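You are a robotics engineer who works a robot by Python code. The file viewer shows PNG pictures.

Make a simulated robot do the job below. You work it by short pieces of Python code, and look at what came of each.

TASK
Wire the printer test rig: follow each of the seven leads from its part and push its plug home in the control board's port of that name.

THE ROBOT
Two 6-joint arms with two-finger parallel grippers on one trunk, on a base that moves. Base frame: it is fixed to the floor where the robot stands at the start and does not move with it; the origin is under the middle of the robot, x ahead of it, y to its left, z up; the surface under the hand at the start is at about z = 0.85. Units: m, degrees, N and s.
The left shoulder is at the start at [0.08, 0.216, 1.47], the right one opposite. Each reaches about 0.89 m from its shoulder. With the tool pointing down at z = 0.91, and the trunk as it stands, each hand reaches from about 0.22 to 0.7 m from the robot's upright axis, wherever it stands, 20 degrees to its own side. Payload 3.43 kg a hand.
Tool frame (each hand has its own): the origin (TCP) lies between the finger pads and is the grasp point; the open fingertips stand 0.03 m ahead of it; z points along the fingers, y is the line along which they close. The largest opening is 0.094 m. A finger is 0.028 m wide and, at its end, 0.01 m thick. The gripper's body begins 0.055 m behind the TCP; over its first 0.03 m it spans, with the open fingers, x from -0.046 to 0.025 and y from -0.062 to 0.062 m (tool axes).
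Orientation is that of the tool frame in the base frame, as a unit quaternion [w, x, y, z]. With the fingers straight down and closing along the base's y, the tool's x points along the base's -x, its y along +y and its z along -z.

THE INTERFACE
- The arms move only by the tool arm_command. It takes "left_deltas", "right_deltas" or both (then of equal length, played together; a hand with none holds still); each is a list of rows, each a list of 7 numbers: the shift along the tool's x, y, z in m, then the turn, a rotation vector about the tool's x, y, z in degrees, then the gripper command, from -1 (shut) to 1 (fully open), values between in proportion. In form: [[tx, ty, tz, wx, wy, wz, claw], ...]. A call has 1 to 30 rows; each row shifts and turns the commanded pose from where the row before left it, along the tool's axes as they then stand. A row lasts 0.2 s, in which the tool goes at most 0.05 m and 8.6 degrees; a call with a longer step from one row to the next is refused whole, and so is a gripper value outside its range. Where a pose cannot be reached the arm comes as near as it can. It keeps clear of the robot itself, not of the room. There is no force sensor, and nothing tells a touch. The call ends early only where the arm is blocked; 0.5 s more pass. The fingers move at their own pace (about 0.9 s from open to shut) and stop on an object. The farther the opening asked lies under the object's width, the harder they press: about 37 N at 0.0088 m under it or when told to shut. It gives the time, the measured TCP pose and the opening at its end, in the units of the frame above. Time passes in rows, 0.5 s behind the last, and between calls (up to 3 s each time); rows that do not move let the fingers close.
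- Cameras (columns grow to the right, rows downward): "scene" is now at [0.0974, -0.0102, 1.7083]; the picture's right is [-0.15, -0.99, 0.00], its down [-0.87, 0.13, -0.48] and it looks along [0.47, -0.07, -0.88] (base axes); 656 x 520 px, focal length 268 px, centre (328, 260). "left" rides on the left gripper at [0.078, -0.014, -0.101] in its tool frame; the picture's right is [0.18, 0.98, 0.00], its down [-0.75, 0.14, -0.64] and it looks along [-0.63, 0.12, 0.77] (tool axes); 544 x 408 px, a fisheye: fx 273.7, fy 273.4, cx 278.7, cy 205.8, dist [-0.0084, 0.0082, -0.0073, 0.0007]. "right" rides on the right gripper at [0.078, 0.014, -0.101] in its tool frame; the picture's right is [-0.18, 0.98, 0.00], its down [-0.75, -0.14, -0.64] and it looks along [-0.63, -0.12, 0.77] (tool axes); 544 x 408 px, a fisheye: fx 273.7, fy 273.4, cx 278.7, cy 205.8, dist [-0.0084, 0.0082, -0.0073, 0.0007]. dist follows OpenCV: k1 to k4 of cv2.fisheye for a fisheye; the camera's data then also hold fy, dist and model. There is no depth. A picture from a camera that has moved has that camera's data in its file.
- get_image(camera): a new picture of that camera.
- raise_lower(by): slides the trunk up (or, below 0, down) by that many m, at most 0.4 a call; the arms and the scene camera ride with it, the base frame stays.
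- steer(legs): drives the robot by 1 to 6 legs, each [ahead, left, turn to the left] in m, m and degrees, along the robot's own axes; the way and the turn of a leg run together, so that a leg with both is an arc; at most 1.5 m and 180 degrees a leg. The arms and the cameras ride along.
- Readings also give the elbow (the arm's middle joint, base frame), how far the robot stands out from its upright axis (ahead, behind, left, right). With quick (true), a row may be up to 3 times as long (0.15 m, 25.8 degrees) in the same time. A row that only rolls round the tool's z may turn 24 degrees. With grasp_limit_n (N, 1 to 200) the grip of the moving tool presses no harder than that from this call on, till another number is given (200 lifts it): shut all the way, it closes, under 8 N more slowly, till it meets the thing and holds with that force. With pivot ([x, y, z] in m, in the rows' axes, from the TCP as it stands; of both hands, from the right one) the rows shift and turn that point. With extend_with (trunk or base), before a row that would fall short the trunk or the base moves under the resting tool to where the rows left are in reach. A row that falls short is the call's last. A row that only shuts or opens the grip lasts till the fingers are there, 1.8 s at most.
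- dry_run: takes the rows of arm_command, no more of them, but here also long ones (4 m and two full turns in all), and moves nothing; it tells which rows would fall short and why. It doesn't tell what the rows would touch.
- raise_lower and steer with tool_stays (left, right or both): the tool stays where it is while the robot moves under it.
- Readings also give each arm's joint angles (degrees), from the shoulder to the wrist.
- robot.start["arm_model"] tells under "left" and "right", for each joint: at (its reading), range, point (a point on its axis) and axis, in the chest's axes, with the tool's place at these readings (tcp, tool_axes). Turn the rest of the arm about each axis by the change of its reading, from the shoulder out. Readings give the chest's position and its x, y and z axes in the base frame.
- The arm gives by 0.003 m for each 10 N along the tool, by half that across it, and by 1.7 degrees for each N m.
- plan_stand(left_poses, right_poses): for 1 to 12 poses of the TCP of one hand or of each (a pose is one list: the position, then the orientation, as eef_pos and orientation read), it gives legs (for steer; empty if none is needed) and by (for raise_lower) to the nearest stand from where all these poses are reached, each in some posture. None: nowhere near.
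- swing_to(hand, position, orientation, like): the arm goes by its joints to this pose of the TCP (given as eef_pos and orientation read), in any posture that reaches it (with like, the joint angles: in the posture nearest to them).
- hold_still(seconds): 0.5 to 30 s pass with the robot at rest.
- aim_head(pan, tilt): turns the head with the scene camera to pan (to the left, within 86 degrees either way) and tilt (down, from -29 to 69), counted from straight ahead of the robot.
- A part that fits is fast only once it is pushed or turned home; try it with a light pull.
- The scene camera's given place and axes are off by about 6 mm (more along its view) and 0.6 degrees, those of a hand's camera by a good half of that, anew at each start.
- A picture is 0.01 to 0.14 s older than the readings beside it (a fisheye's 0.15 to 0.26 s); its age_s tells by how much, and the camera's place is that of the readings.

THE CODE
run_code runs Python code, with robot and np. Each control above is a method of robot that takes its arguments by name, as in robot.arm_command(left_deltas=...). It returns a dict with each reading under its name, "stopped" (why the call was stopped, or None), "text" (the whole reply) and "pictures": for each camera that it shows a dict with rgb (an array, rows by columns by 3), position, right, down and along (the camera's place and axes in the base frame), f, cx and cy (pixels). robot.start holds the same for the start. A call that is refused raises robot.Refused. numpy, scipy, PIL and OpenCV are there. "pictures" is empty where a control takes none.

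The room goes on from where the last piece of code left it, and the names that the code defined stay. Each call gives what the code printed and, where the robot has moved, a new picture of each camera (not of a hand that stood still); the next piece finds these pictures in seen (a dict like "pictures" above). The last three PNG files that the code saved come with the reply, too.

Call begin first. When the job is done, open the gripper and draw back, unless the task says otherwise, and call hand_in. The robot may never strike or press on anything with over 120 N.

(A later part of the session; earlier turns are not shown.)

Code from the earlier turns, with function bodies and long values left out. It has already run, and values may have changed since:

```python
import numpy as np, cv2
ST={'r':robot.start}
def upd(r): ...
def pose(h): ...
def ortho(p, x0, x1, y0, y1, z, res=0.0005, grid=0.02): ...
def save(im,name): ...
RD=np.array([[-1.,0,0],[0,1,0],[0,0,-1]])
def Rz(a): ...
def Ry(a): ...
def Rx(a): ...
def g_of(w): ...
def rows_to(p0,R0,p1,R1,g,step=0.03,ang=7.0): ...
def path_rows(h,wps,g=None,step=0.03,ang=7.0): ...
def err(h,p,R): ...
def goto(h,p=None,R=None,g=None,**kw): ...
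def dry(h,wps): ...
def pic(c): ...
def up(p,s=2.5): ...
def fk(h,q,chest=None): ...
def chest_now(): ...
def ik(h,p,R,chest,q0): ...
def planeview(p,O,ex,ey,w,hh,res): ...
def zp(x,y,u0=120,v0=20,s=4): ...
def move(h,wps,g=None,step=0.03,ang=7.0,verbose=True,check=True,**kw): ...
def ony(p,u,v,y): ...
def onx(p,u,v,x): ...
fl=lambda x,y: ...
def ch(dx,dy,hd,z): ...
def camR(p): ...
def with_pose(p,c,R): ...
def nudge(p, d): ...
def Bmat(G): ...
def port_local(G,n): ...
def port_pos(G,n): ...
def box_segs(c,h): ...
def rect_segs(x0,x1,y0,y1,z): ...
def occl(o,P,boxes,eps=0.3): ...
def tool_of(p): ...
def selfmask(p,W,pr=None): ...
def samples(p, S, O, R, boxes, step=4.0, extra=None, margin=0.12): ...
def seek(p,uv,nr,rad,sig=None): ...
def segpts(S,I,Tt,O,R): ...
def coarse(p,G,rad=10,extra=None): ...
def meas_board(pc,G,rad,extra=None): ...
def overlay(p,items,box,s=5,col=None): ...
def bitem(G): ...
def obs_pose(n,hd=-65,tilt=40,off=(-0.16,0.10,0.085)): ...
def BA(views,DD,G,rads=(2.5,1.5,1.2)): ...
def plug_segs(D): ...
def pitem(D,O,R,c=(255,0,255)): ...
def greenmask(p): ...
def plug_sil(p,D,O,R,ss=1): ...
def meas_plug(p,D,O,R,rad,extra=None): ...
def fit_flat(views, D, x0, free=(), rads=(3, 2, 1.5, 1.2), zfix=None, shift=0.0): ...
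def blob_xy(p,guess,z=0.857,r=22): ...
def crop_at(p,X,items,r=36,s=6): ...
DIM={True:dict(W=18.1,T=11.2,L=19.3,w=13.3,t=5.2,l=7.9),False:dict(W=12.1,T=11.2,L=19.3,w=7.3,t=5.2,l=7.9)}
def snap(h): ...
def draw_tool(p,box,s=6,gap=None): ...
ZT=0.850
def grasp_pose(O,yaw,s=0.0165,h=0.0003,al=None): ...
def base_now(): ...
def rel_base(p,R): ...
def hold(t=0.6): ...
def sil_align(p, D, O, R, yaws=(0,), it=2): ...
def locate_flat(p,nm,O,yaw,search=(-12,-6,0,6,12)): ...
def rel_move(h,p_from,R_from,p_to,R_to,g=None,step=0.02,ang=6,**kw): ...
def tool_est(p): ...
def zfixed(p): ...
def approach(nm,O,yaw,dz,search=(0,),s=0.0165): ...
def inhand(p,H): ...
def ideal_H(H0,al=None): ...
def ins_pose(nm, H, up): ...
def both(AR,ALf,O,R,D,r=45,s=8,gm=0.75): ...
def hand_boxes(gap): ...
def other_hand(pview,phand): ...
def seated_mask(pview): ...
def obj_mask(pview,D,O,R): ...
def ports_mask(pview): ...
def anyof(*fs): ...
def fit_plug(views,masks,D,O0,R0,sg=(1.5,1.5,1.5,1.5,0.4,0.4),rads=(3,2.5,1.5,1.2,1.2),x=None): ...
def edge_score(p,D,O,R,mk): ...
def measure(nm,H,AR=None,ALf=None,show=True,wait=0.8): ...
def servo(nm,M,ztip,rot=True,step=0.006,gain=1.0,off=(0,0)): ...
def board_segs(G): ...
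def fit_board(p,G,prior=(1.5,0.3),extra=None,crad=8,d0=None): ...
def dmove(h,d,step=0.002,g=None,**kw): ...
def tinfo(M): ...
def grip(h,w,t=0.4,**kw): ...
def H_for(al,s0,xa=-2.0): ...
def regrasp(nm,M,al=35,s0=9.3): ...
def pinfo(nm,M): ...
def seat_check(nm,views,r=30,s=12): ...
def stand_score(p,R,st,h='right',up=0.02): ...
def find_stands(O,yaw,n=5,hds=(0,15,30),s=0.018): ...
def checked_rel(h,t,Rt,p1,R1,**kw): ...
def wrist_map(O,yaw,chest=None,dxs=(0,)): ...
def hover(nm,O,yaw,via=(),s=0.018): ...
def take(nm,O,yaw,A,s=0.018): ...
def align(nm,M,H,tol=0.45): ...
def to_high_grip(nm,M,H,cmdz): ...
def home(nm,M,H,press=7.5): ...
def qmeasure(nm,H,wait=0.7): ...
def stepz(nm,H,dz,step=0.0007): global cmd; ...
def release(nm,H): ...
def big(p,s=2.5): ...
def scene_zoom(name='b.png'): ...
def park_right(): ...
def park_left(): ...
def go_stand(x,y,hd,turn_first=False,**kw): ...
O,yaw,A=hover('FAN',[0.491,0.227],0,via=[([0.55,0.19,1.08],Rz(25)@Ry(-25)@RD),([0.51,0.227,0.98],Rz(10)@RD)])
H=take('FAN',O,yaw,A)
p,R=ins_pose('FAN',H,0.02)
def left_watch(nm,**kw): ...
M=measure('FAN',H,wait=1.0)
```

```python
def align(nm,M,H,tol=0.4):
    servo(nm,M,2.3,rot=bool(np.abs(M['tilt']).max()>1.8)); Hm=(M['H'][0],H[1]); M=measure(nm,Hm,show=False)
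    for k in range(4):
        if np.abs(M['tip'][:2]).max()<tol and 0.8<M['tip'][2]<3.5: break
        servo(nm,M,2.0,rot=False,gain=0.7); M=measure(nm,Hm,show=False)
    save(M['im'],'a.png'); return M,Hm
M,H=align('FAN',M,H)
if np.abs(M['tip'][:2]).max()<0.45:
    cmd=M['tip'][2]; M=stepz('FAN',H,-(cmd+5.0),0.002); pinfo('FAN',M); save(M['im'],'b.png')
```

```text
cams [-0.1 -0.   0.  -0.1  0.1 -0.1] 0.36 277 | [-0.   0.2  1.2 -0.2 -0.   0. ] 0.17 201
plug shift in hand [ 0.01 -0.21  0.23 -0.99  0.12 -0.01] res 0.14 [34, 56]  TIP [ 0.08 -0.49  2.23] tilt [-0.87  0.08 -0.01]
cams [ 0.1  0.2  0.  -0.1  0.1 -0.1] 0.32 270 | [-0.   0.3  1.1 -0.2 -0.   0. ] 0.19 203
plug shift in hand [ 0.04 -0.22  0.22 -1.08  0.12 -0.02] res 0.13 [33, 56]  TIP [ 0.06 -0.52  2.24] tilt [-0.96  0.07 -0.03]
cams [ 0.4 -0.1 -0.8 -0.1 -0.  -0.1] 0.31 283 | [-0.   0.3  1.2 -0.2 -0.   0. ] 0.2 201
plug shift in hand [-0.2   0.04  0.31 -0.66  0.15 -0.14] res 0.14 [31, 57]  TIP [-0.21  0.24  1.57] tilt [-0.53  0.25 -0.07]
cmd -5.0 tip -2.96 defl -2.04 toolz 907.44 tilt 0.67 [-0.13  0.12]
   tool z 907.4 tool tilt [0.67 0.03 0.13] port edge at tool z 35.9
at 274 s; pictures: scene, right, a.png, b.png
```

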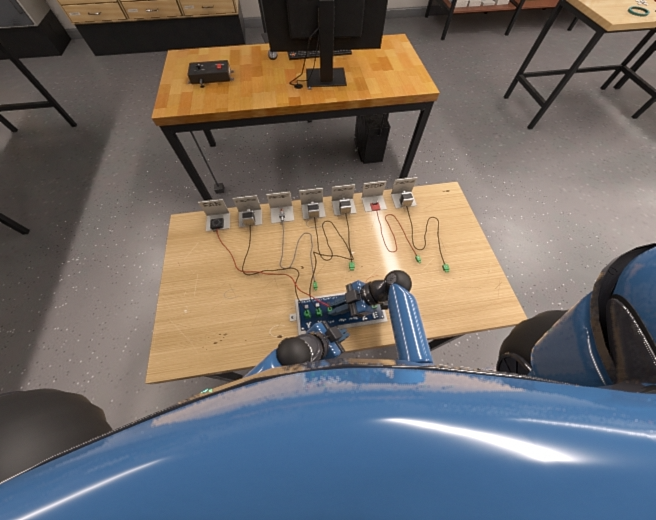

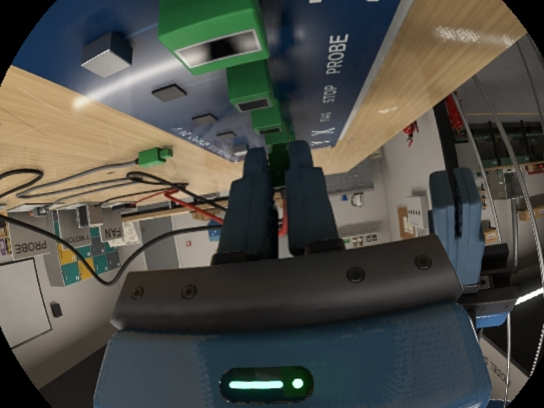

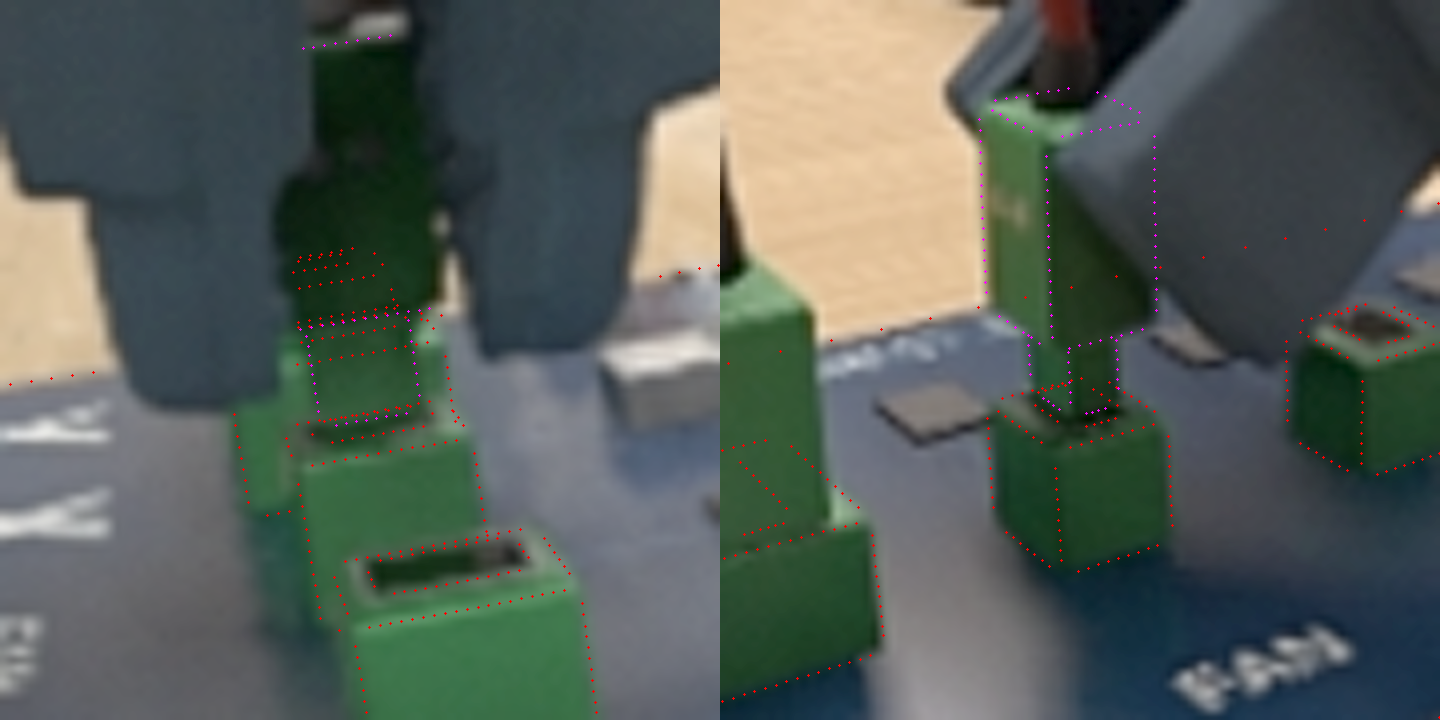

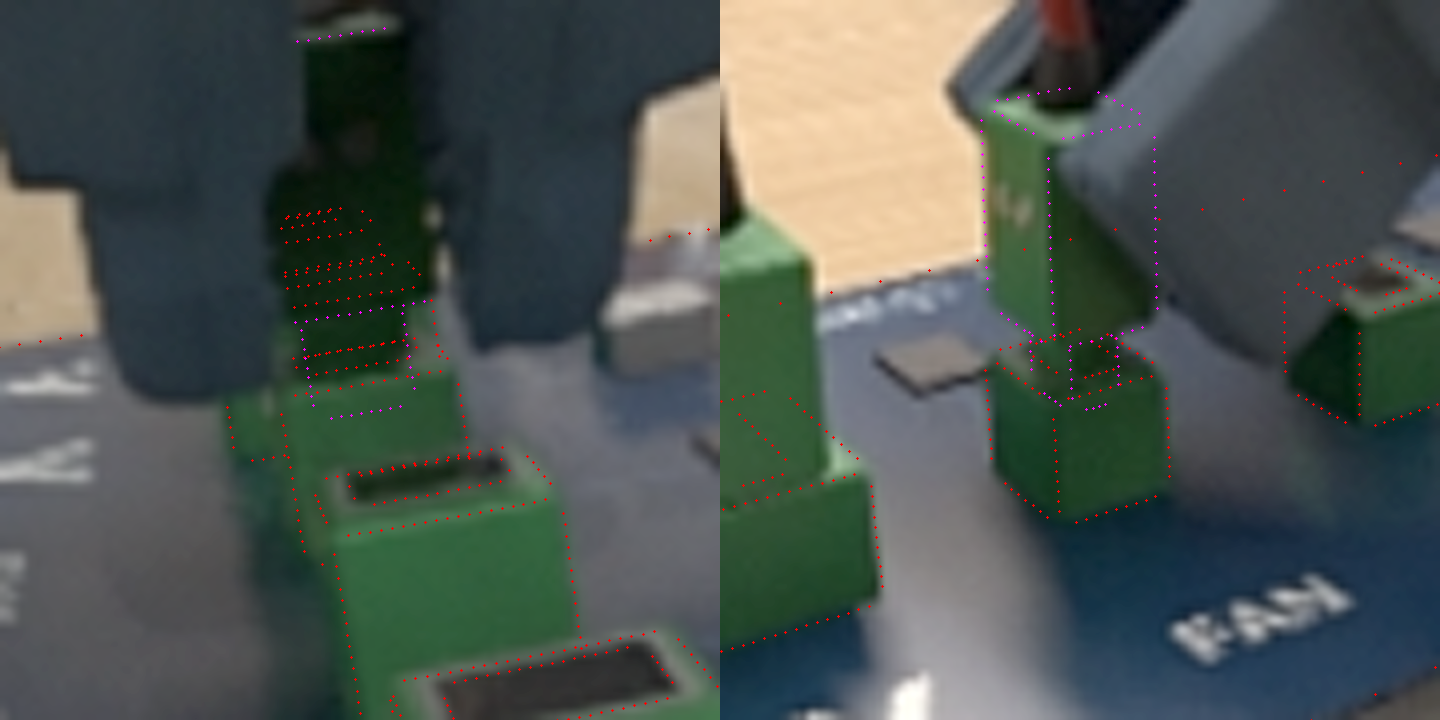

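```python
for dz in(-4,-2.5,-2.5):
    M=stepz('FAN',H,dz,0.0012); pinfo('FAN',M)
save(M['im'],'a.png')
```

```text
cmd -9.0 tip -7.33 defl -1.67 toolz 903.55 tilt 0.55 [ 1.2  -0.79]
   tool z 903.6 tool tilt [0.55 0.13 0.22] port edge at tool z 33.5
cmd -11.5 tip -7.53 defl -3.97 toolz 903.11 tilt 0.76 [ 1.12 -0.71]
   tool z 903.1 tool tilt [0.76 0.03 0.24] port edge at tool z 33.3
cmd -14.0 tip -7.35 defl -6.65 toolz 902.86 tilt 1.09 [0.01 0.49]
   tool z 902.9 tool tilt [ 1.09 -0.04  0.31] port edge at tool z 33.2
at 279 s; pictures: scene, right, a.png
```

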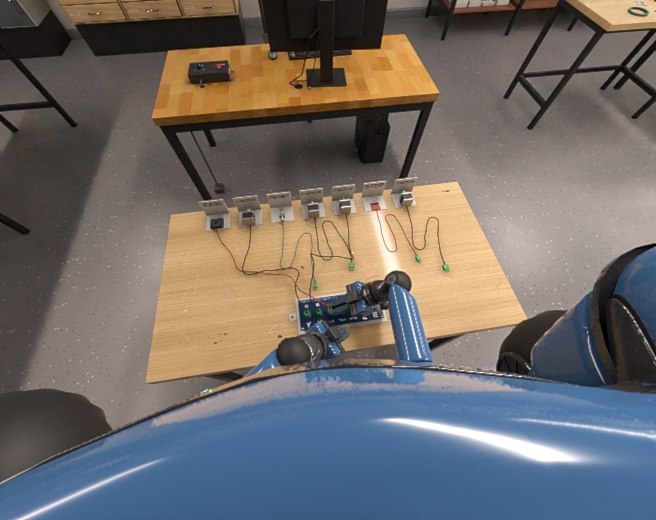

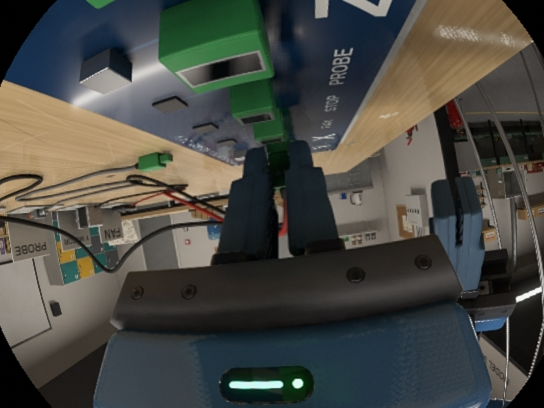

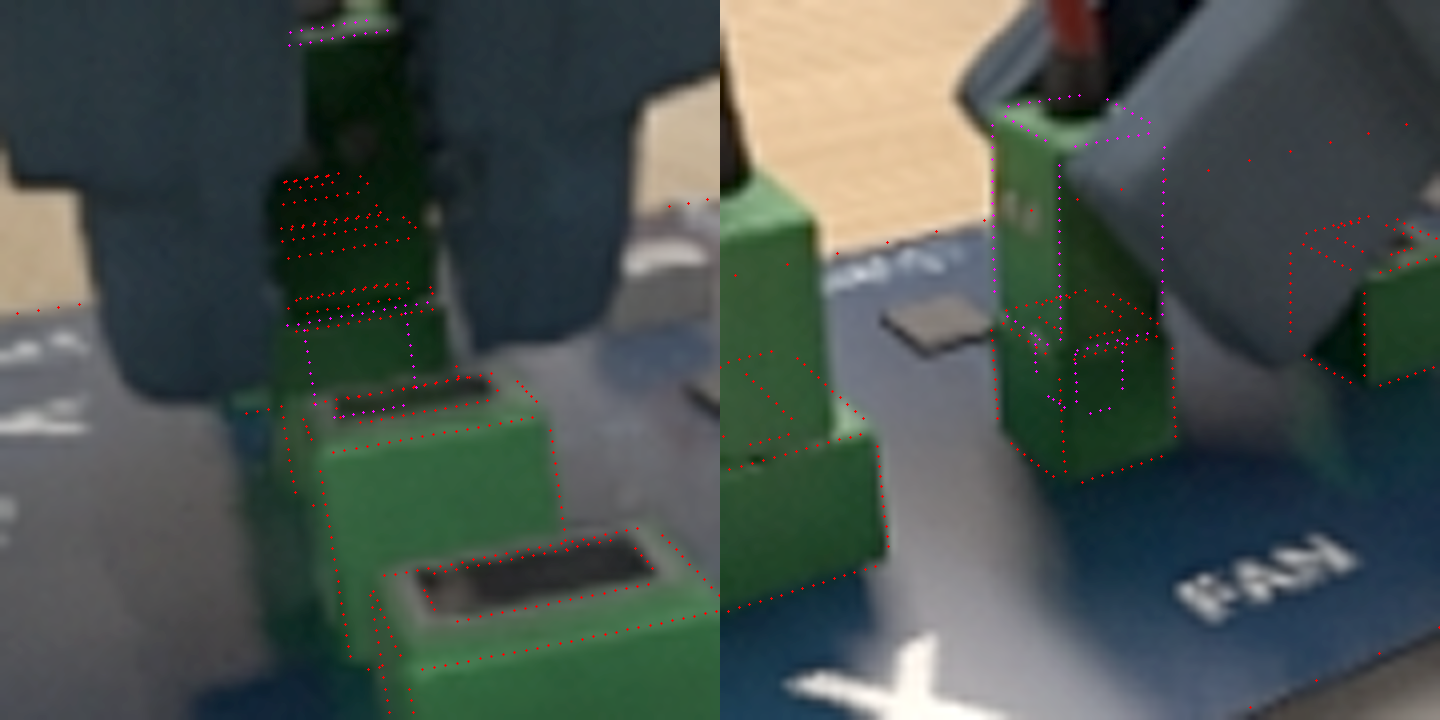

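```python
def finish(nm,H,pull=-6.5):
    M=stepz(nm,H,-8.5-cmd,0.001); M=stepz(nm,H,pull-cmd,0.0007); ok=M['tip'][2]<-6.8
    M=stepz(nm,H,-13-cmd,0.001); print('held pull:',ok)
    if M['tip'][2]>-6.8: raise RuntimeError('not home')
    dmove('right',[0,0,-9.3-cmd],step=0.001)
    release(nm,H)
finish('FAN',H)
```

```text
cmd -8.5 tip -7.57 defl -0.93 toolz 903.27 tilt 0.32 [-1.4   1.48]
cmd -6.5 tip -7.59 defl 1.09 toolz 903.50 tilt 0.03 [ 1.16 -0.77]
cmd -13.0 tip -7.35 defl -5.65 toolz 902.90 tilt 0.95 [-2.09  1.82]
held pull: True
gap 0.0198
after opening tip [-0.24  0.17 -8.21] tool z 901.2
FAN shoulder over port [ 0.47 -0.16  0.46] tilt [-0.2 -0.5 -2.4] res 0.21 [52, 60]
at 290 s; pictures: scene, right, a.png
```

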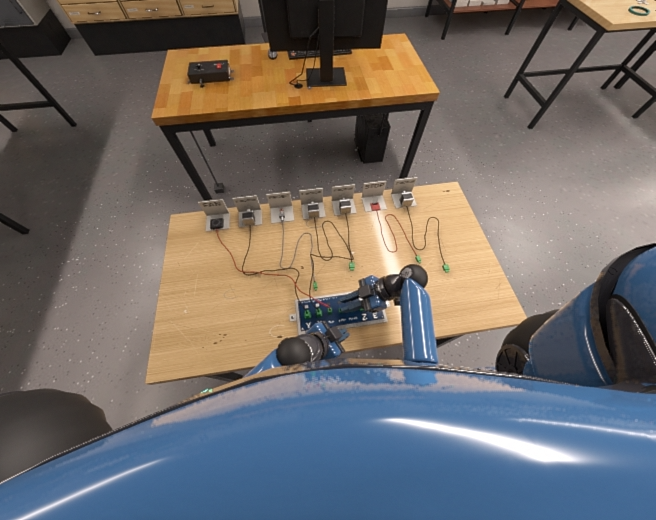

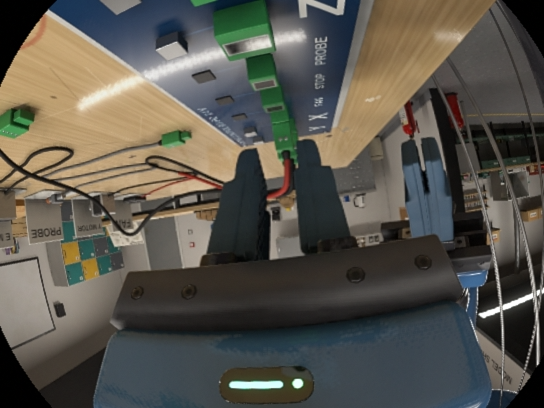

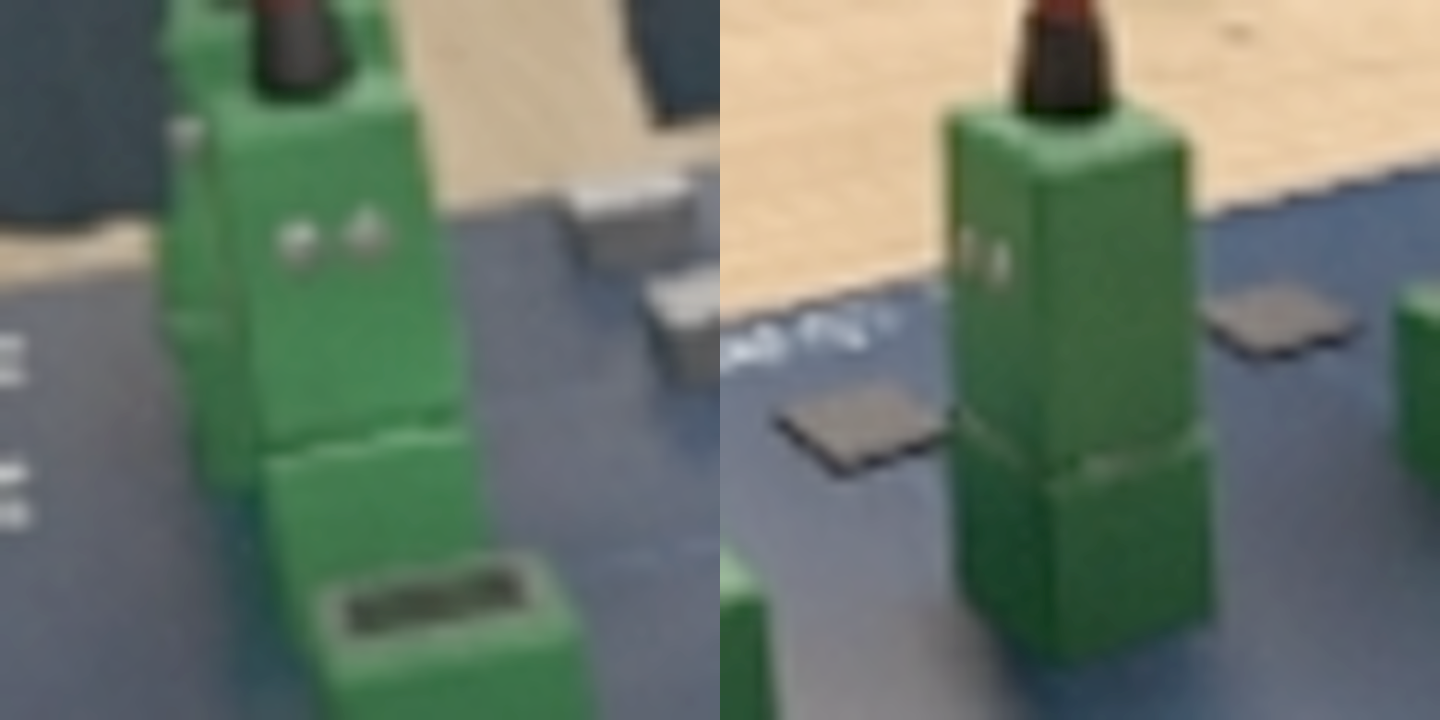

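```python
p,R=pose('right')
move('right',[(p+[0,-0.03,0.04],R),([0.40,-0.26,1.0],Rz(60)@Ry(-35)@RD)])
hold(); VR=snap('right'); VL=snap('left')
save(big(VR),'a.png'); save(big(VL),'c.png'); S=scene_zoom()
```

```text
right at [0.4002, -0.2592, 0.9996] err [ 0.2  0.8 -0.4] [0.15 0.03 0.64] gap 0.0198 q [28.4, -7.5, 0.0, 115.2, 36.5, -104.0, -78.8]
at 293 s; pictures: scene, right, a.png, c.png, b.png
```

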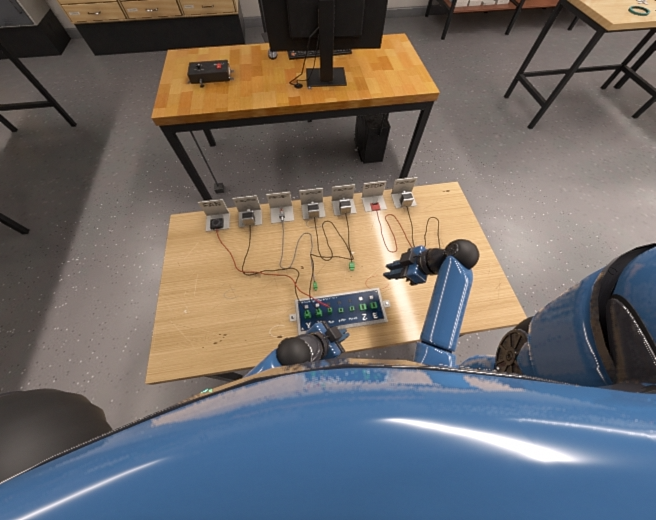

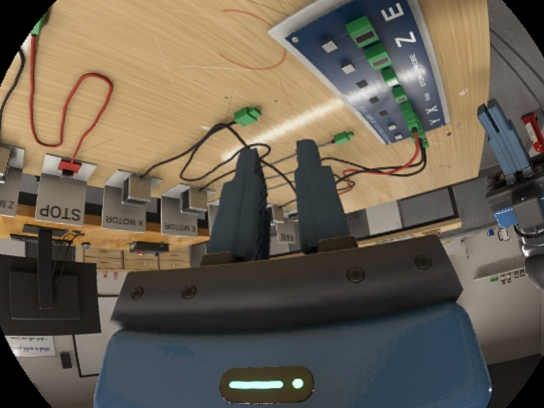

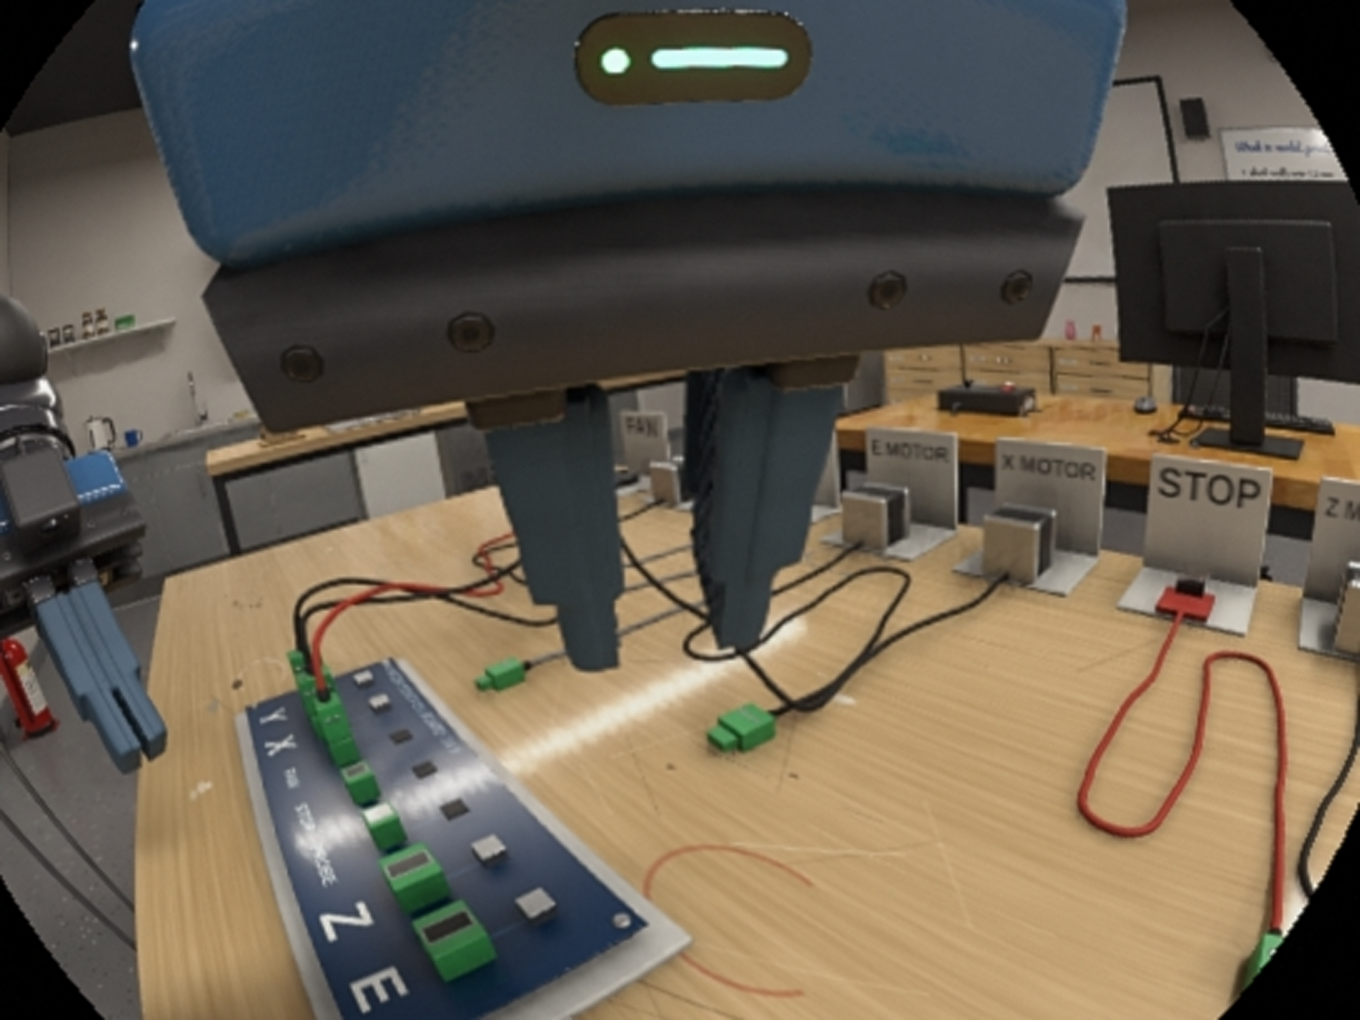

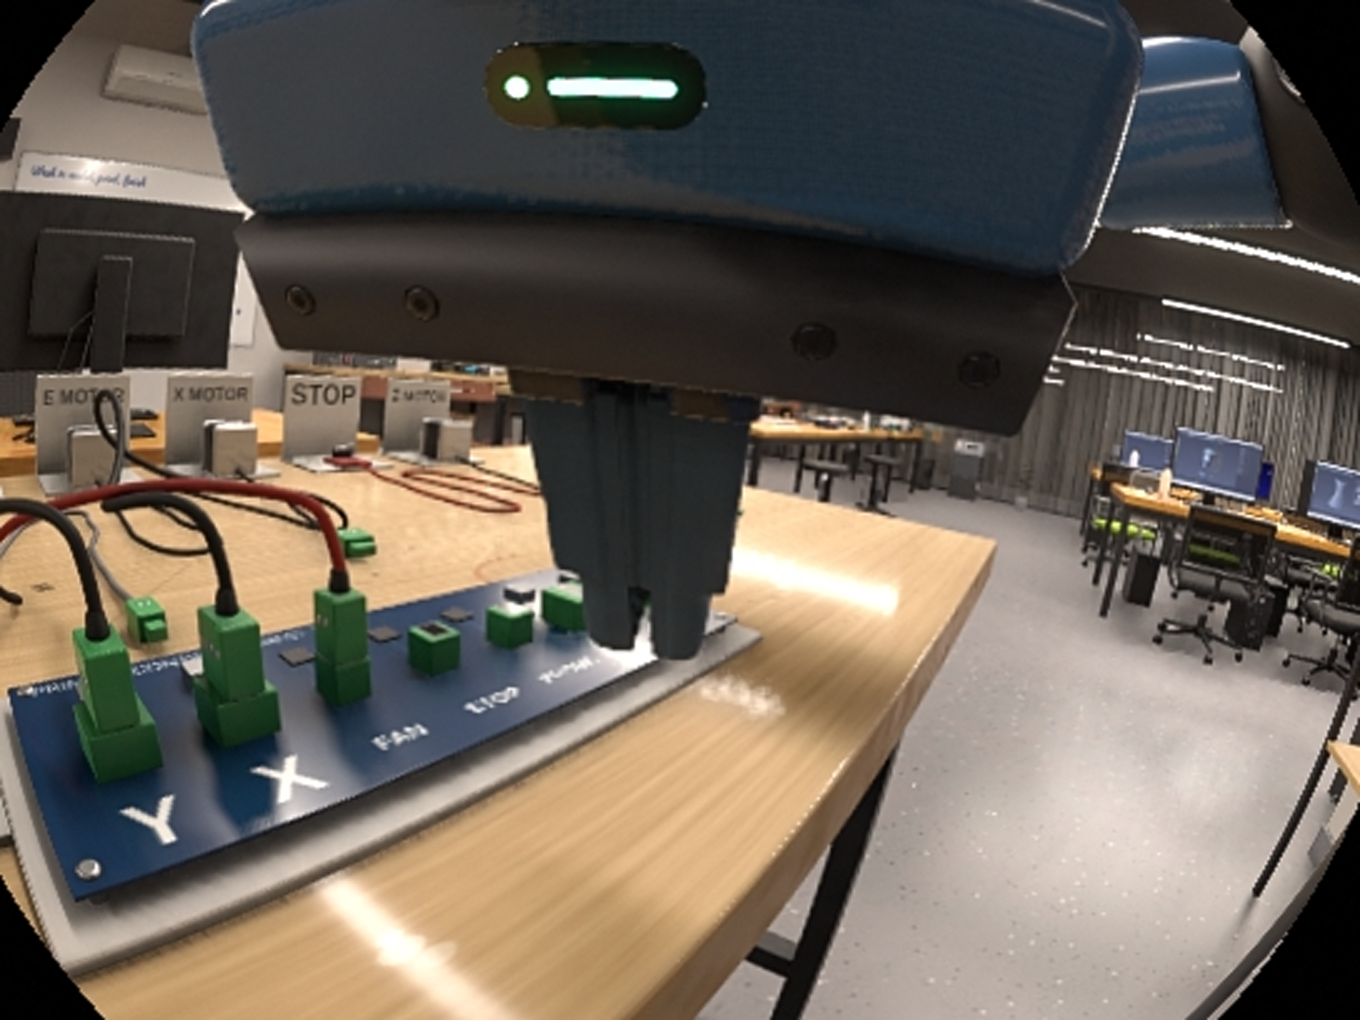

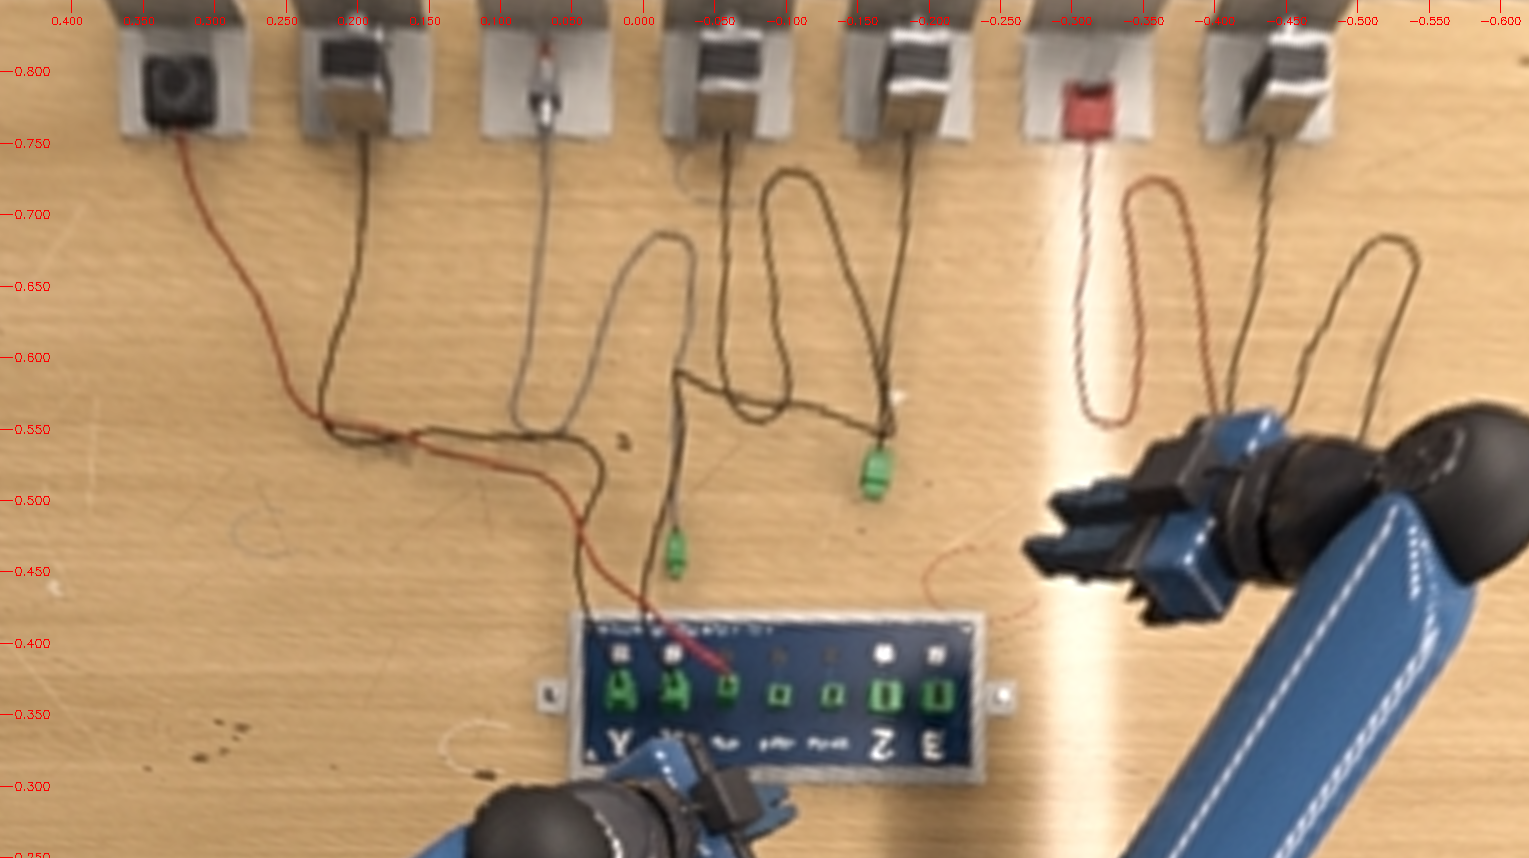

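```python
def vert_pose(O,yaw,s=0.007,h=0.0015):
    R=Rz(yaw)@RD; return np.array([O[0],O[1],ZT+0.03+h])+Rz(yaw)@np.array([s,0,0]),R
O=np.array([0.4928,-0.1624,0.8556]); yaw=-7
pv,Rv=vert_pose(O,yaw)
move('right',[([0.47,-0.2,0.97],Rv),(pv+[0,0,0.025],Rv)],g=g_of(0.032),step=0.02)
hold(0.8); A=zfixed(snap('right')); O,yaw,R=locate_flat(A,'E',O,yaw,(-6,0,6))
save(crop_at(A,O+[0.006,0,0],[pitem(DIM[True],O,R)],70,6),'a.png')
```

```text
right at [0.5006, -0.1641, 0.9073] err [ 0.9 -0.8  0.8] [-0.11  0.12 -0.57] gap 0.0317 q [-7.3, 11.6, 0.0, 83.4, -0.2, -95.2, 14.6]
E flat at [ 495.  -162.4  855.6   -9.3] res 0.25 cover 0.54
at 298 s; pictures: scene, right, a.png
```

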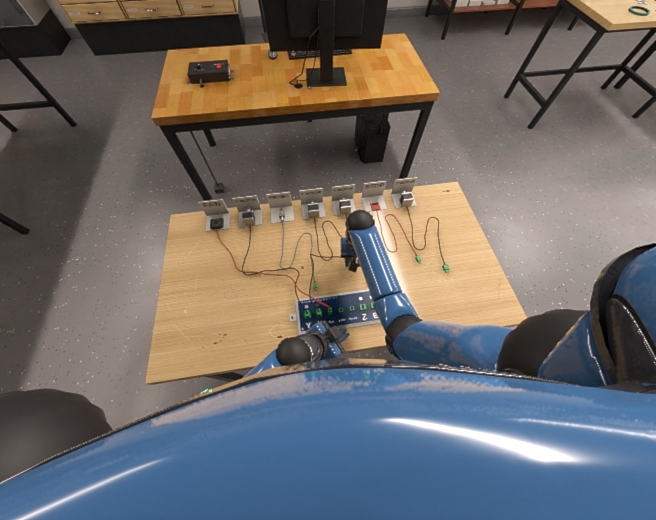

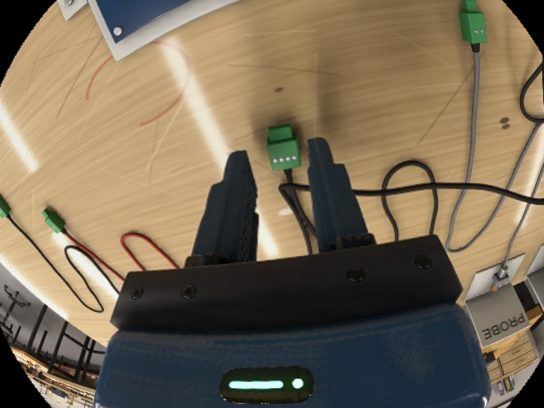

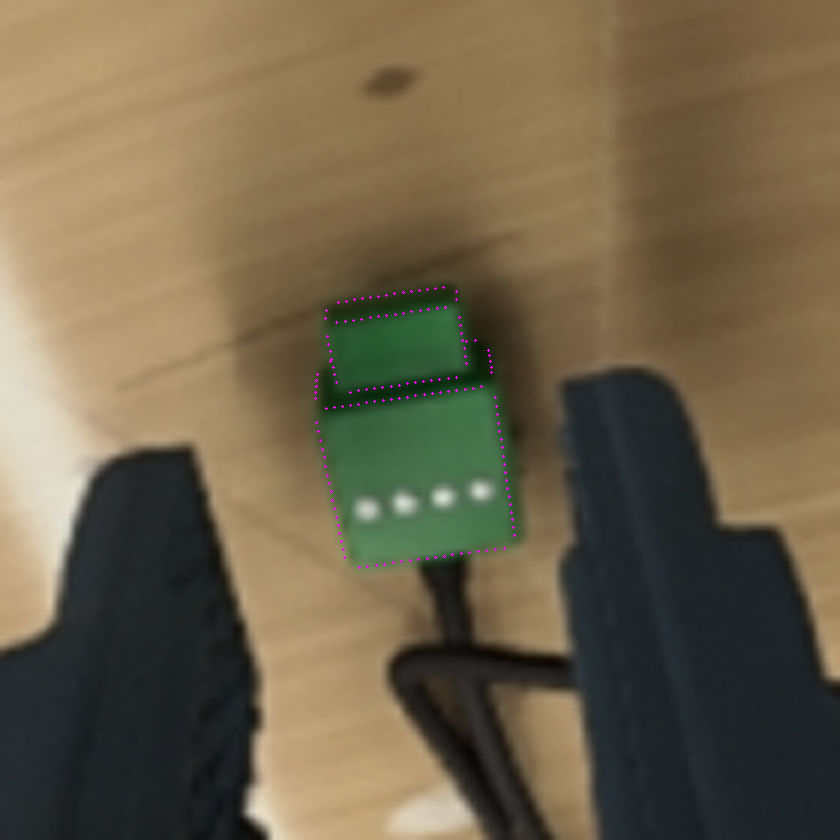

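```python
t,Rt=tool_of(A); pv,Rv=vert_pose(O,yaw,0.005)
checked_rel('right',t,Rt,pv,Rv,step=0.006); hold(0.5)
print('gap',grip('right',None,grasp_limit_n=25))
z=ZT+0.0315
move('right',[(pv+[0,0,0.006],Rv),([0.47,-0.19,z+0.008],Rz(15)@RD),([0.44,-0.26,z+0.008],Rz(35)@RD)],step=0.01,ang=4)
hold(); S=scene_zoom(); print(ST['r']['right_finger_gap'])
```

```text
gap 0.0177
right at [0.4382, -0.2614, 0.8891] err [-1.8 -1.4 -0.4] [-0.18  0.18 -0.2 ] gap 0.0182 q [6.7, 1.4, 0.0, 92.6, -0.2, -94.2, -41.8]
0.0182
at 306 s; pictures: scene, right, b.png
```

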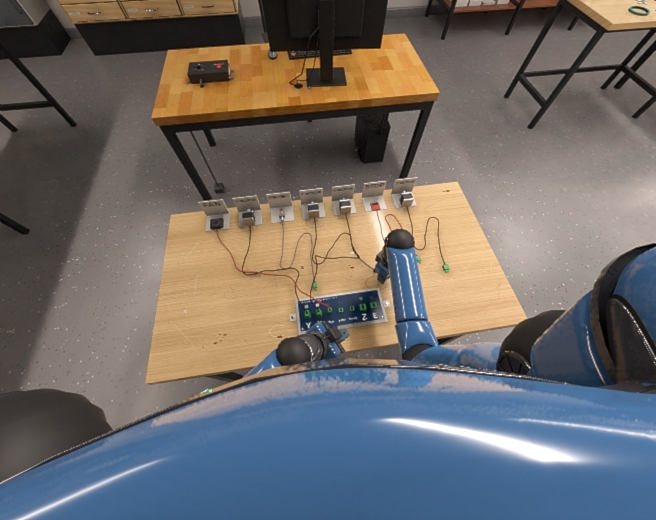

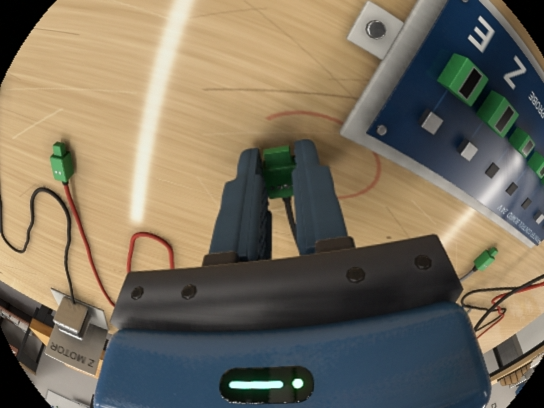

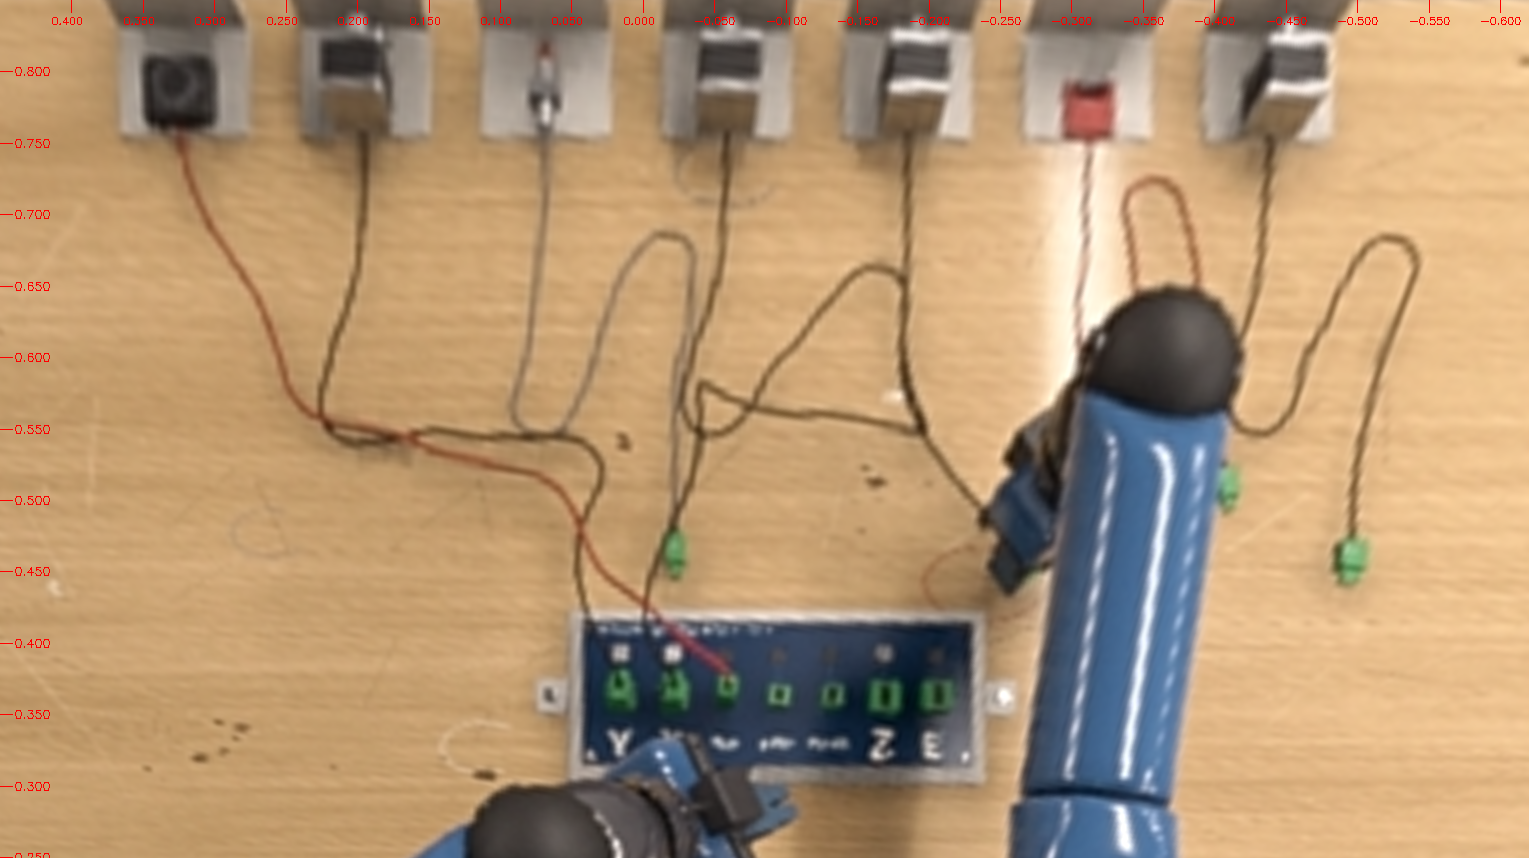

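```python
move('right',[([0.39,-0.305,z+0.008],Rz(35)@RD),([0.335,-0.34,z+0.008],Rz(28)@RD),([0.345,-0.335,z+0.006],Rz(28)@RD)],step=0.01,ang=4)
hold(); A=zfixed(snap('right')); t,Rt=tool_of(A); print(t)
rel_move('right',t,Rt,[t[0],t[1],z+0.0003],Rt,step=0.003); hold(0.5)
print(grip('right',0.030))
A=zfixed(snap('right')); t,Rt=tool_of(A)
O,yaw,R=locate_flat(A,'E',t-Rz(28)@np.array([0.005,0,0]),28,(-8,0,8))
im=crop_at(A,O,[pitem(DIM[True],O,R)],60,6)
dmove('right',[0,0,60],step=0.01); hold()
A=zfixed(snap('right')); O,yaw,R=locate_flat(A,'E',O,yaw,(-8,0,8)); E_AT=(O,yaw)
save(np.hstack([im,crop_at(A,O,[pitem(DIM[True],O,R)],60,6)]),'a.png'); S=scene_zoom()
```

```text
right at [0.3469, -0.3361, 0.8867] err [ 1.9 -1.1 -0.8] [-0.11 -0.03  0.35] gap 0.0182 q [23.5, -9.8, 0.0, 103.9, 0.0, -94.0, -52.1]
[ 0.34680645 -0.33538134  0.88707149]
0.0299
E flat at [ 341.  -339.8  855.6   32.2] res 0.3 cover 0.55
E flat at [ 341.2 -339.   855.6   30.2] res 0.11 cover 0.55
at 315 s; pictures: scene, right, a.png, b.png
```

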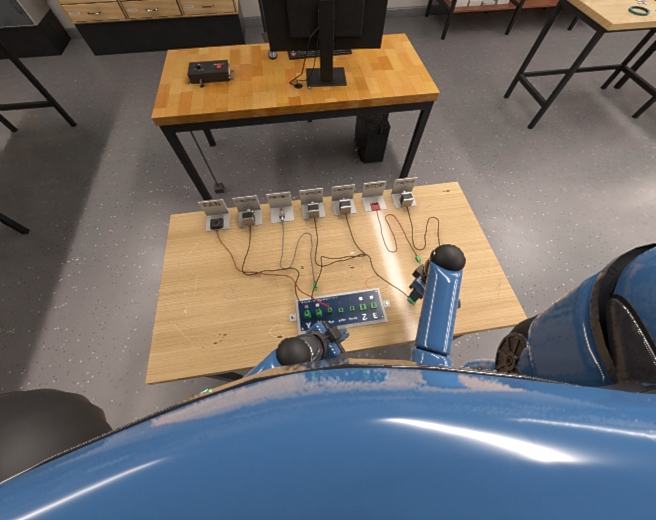

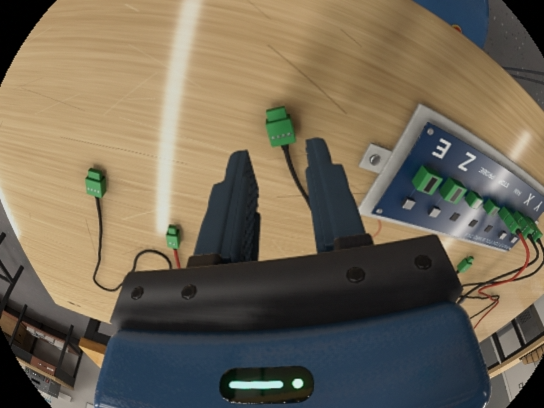

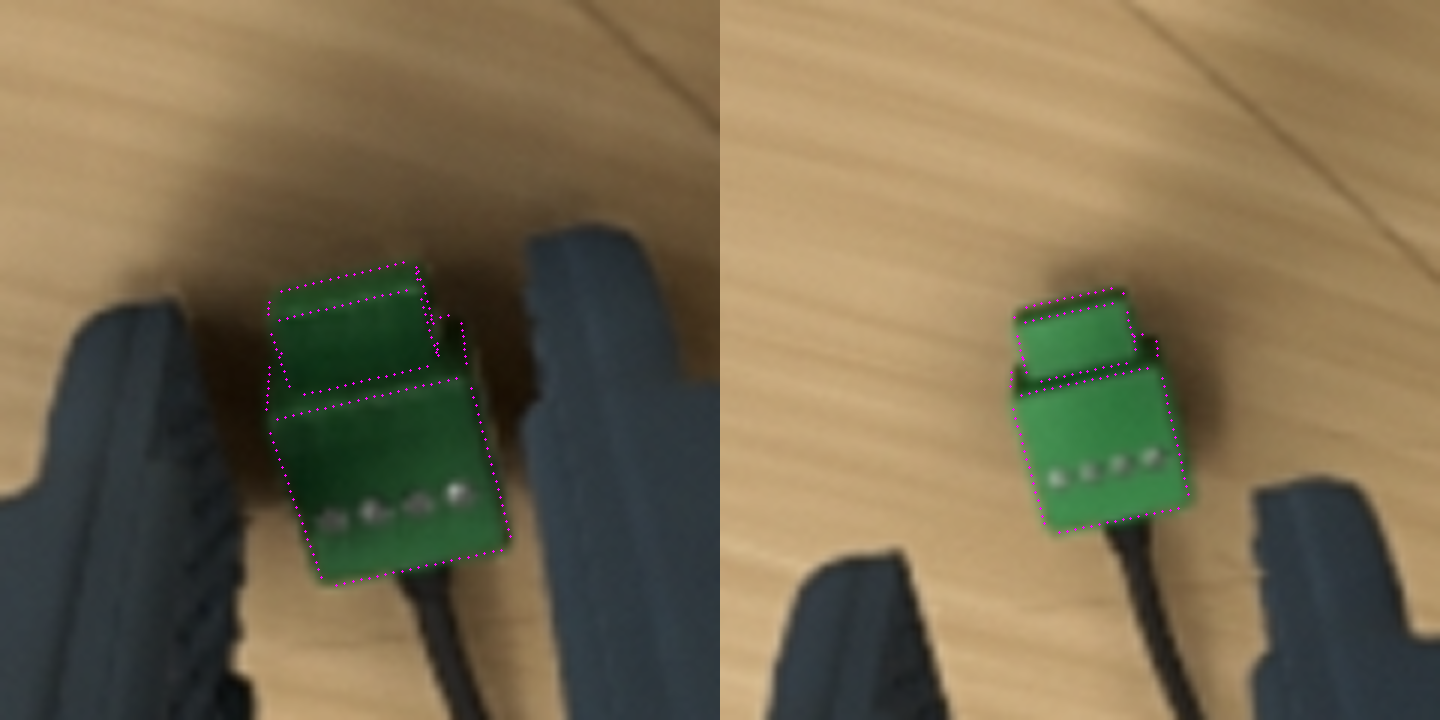

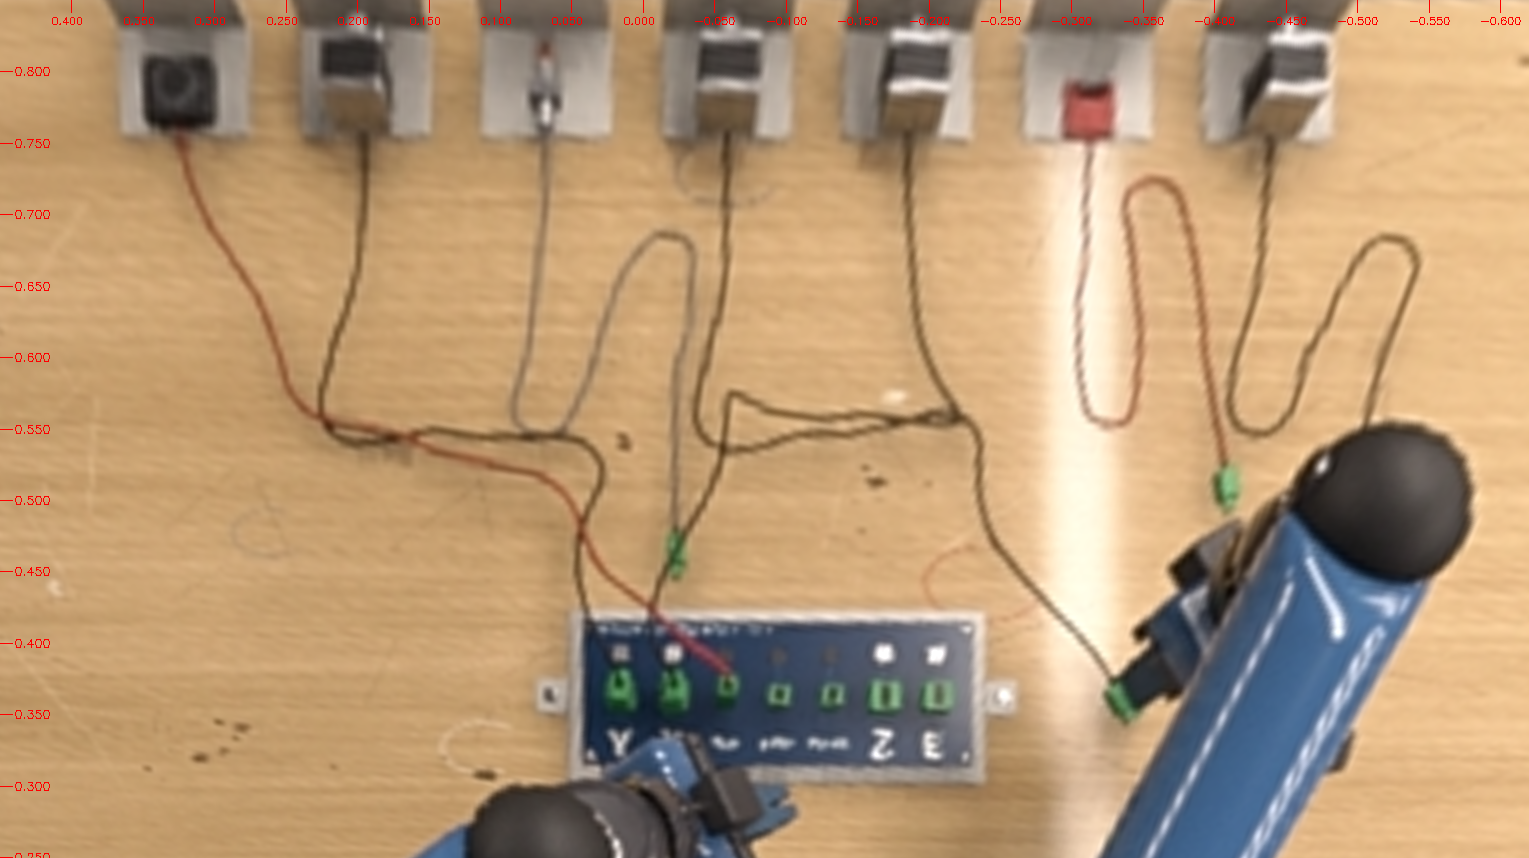

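```python
move('right',[([0.40,-0.28,1.02],Rz(20)@Ry(-15)@RD),([0.47,-0.02,1.03],Ry(-10)@RD)],g=1.0)
hold(); V1=snap('right'); VL=snap('left')
save(ortho(V1,0.33,0.62,-0.2,0.12,0.925,0.0003,0.02),'a.png')
save(cv2.resize(np.ascontiguousarray(VL['rgb'][::-1,::-1][120:330,0:260]),None,fx=5,fy=5,interpolation=cv2.INTER_CUBIC),'b.png')
```

```text
right at [0.4705, -0.018, 1.0298] err [ 0.5  2.  -0.2] [-0.44  0.13 -0.27] gap 0.0938 q [-29.3, 11.7, 0.0, 105.0, -5.4, -108.2, 27.2]
at 319 s; pictures: scene, right, a.png, b.png
```

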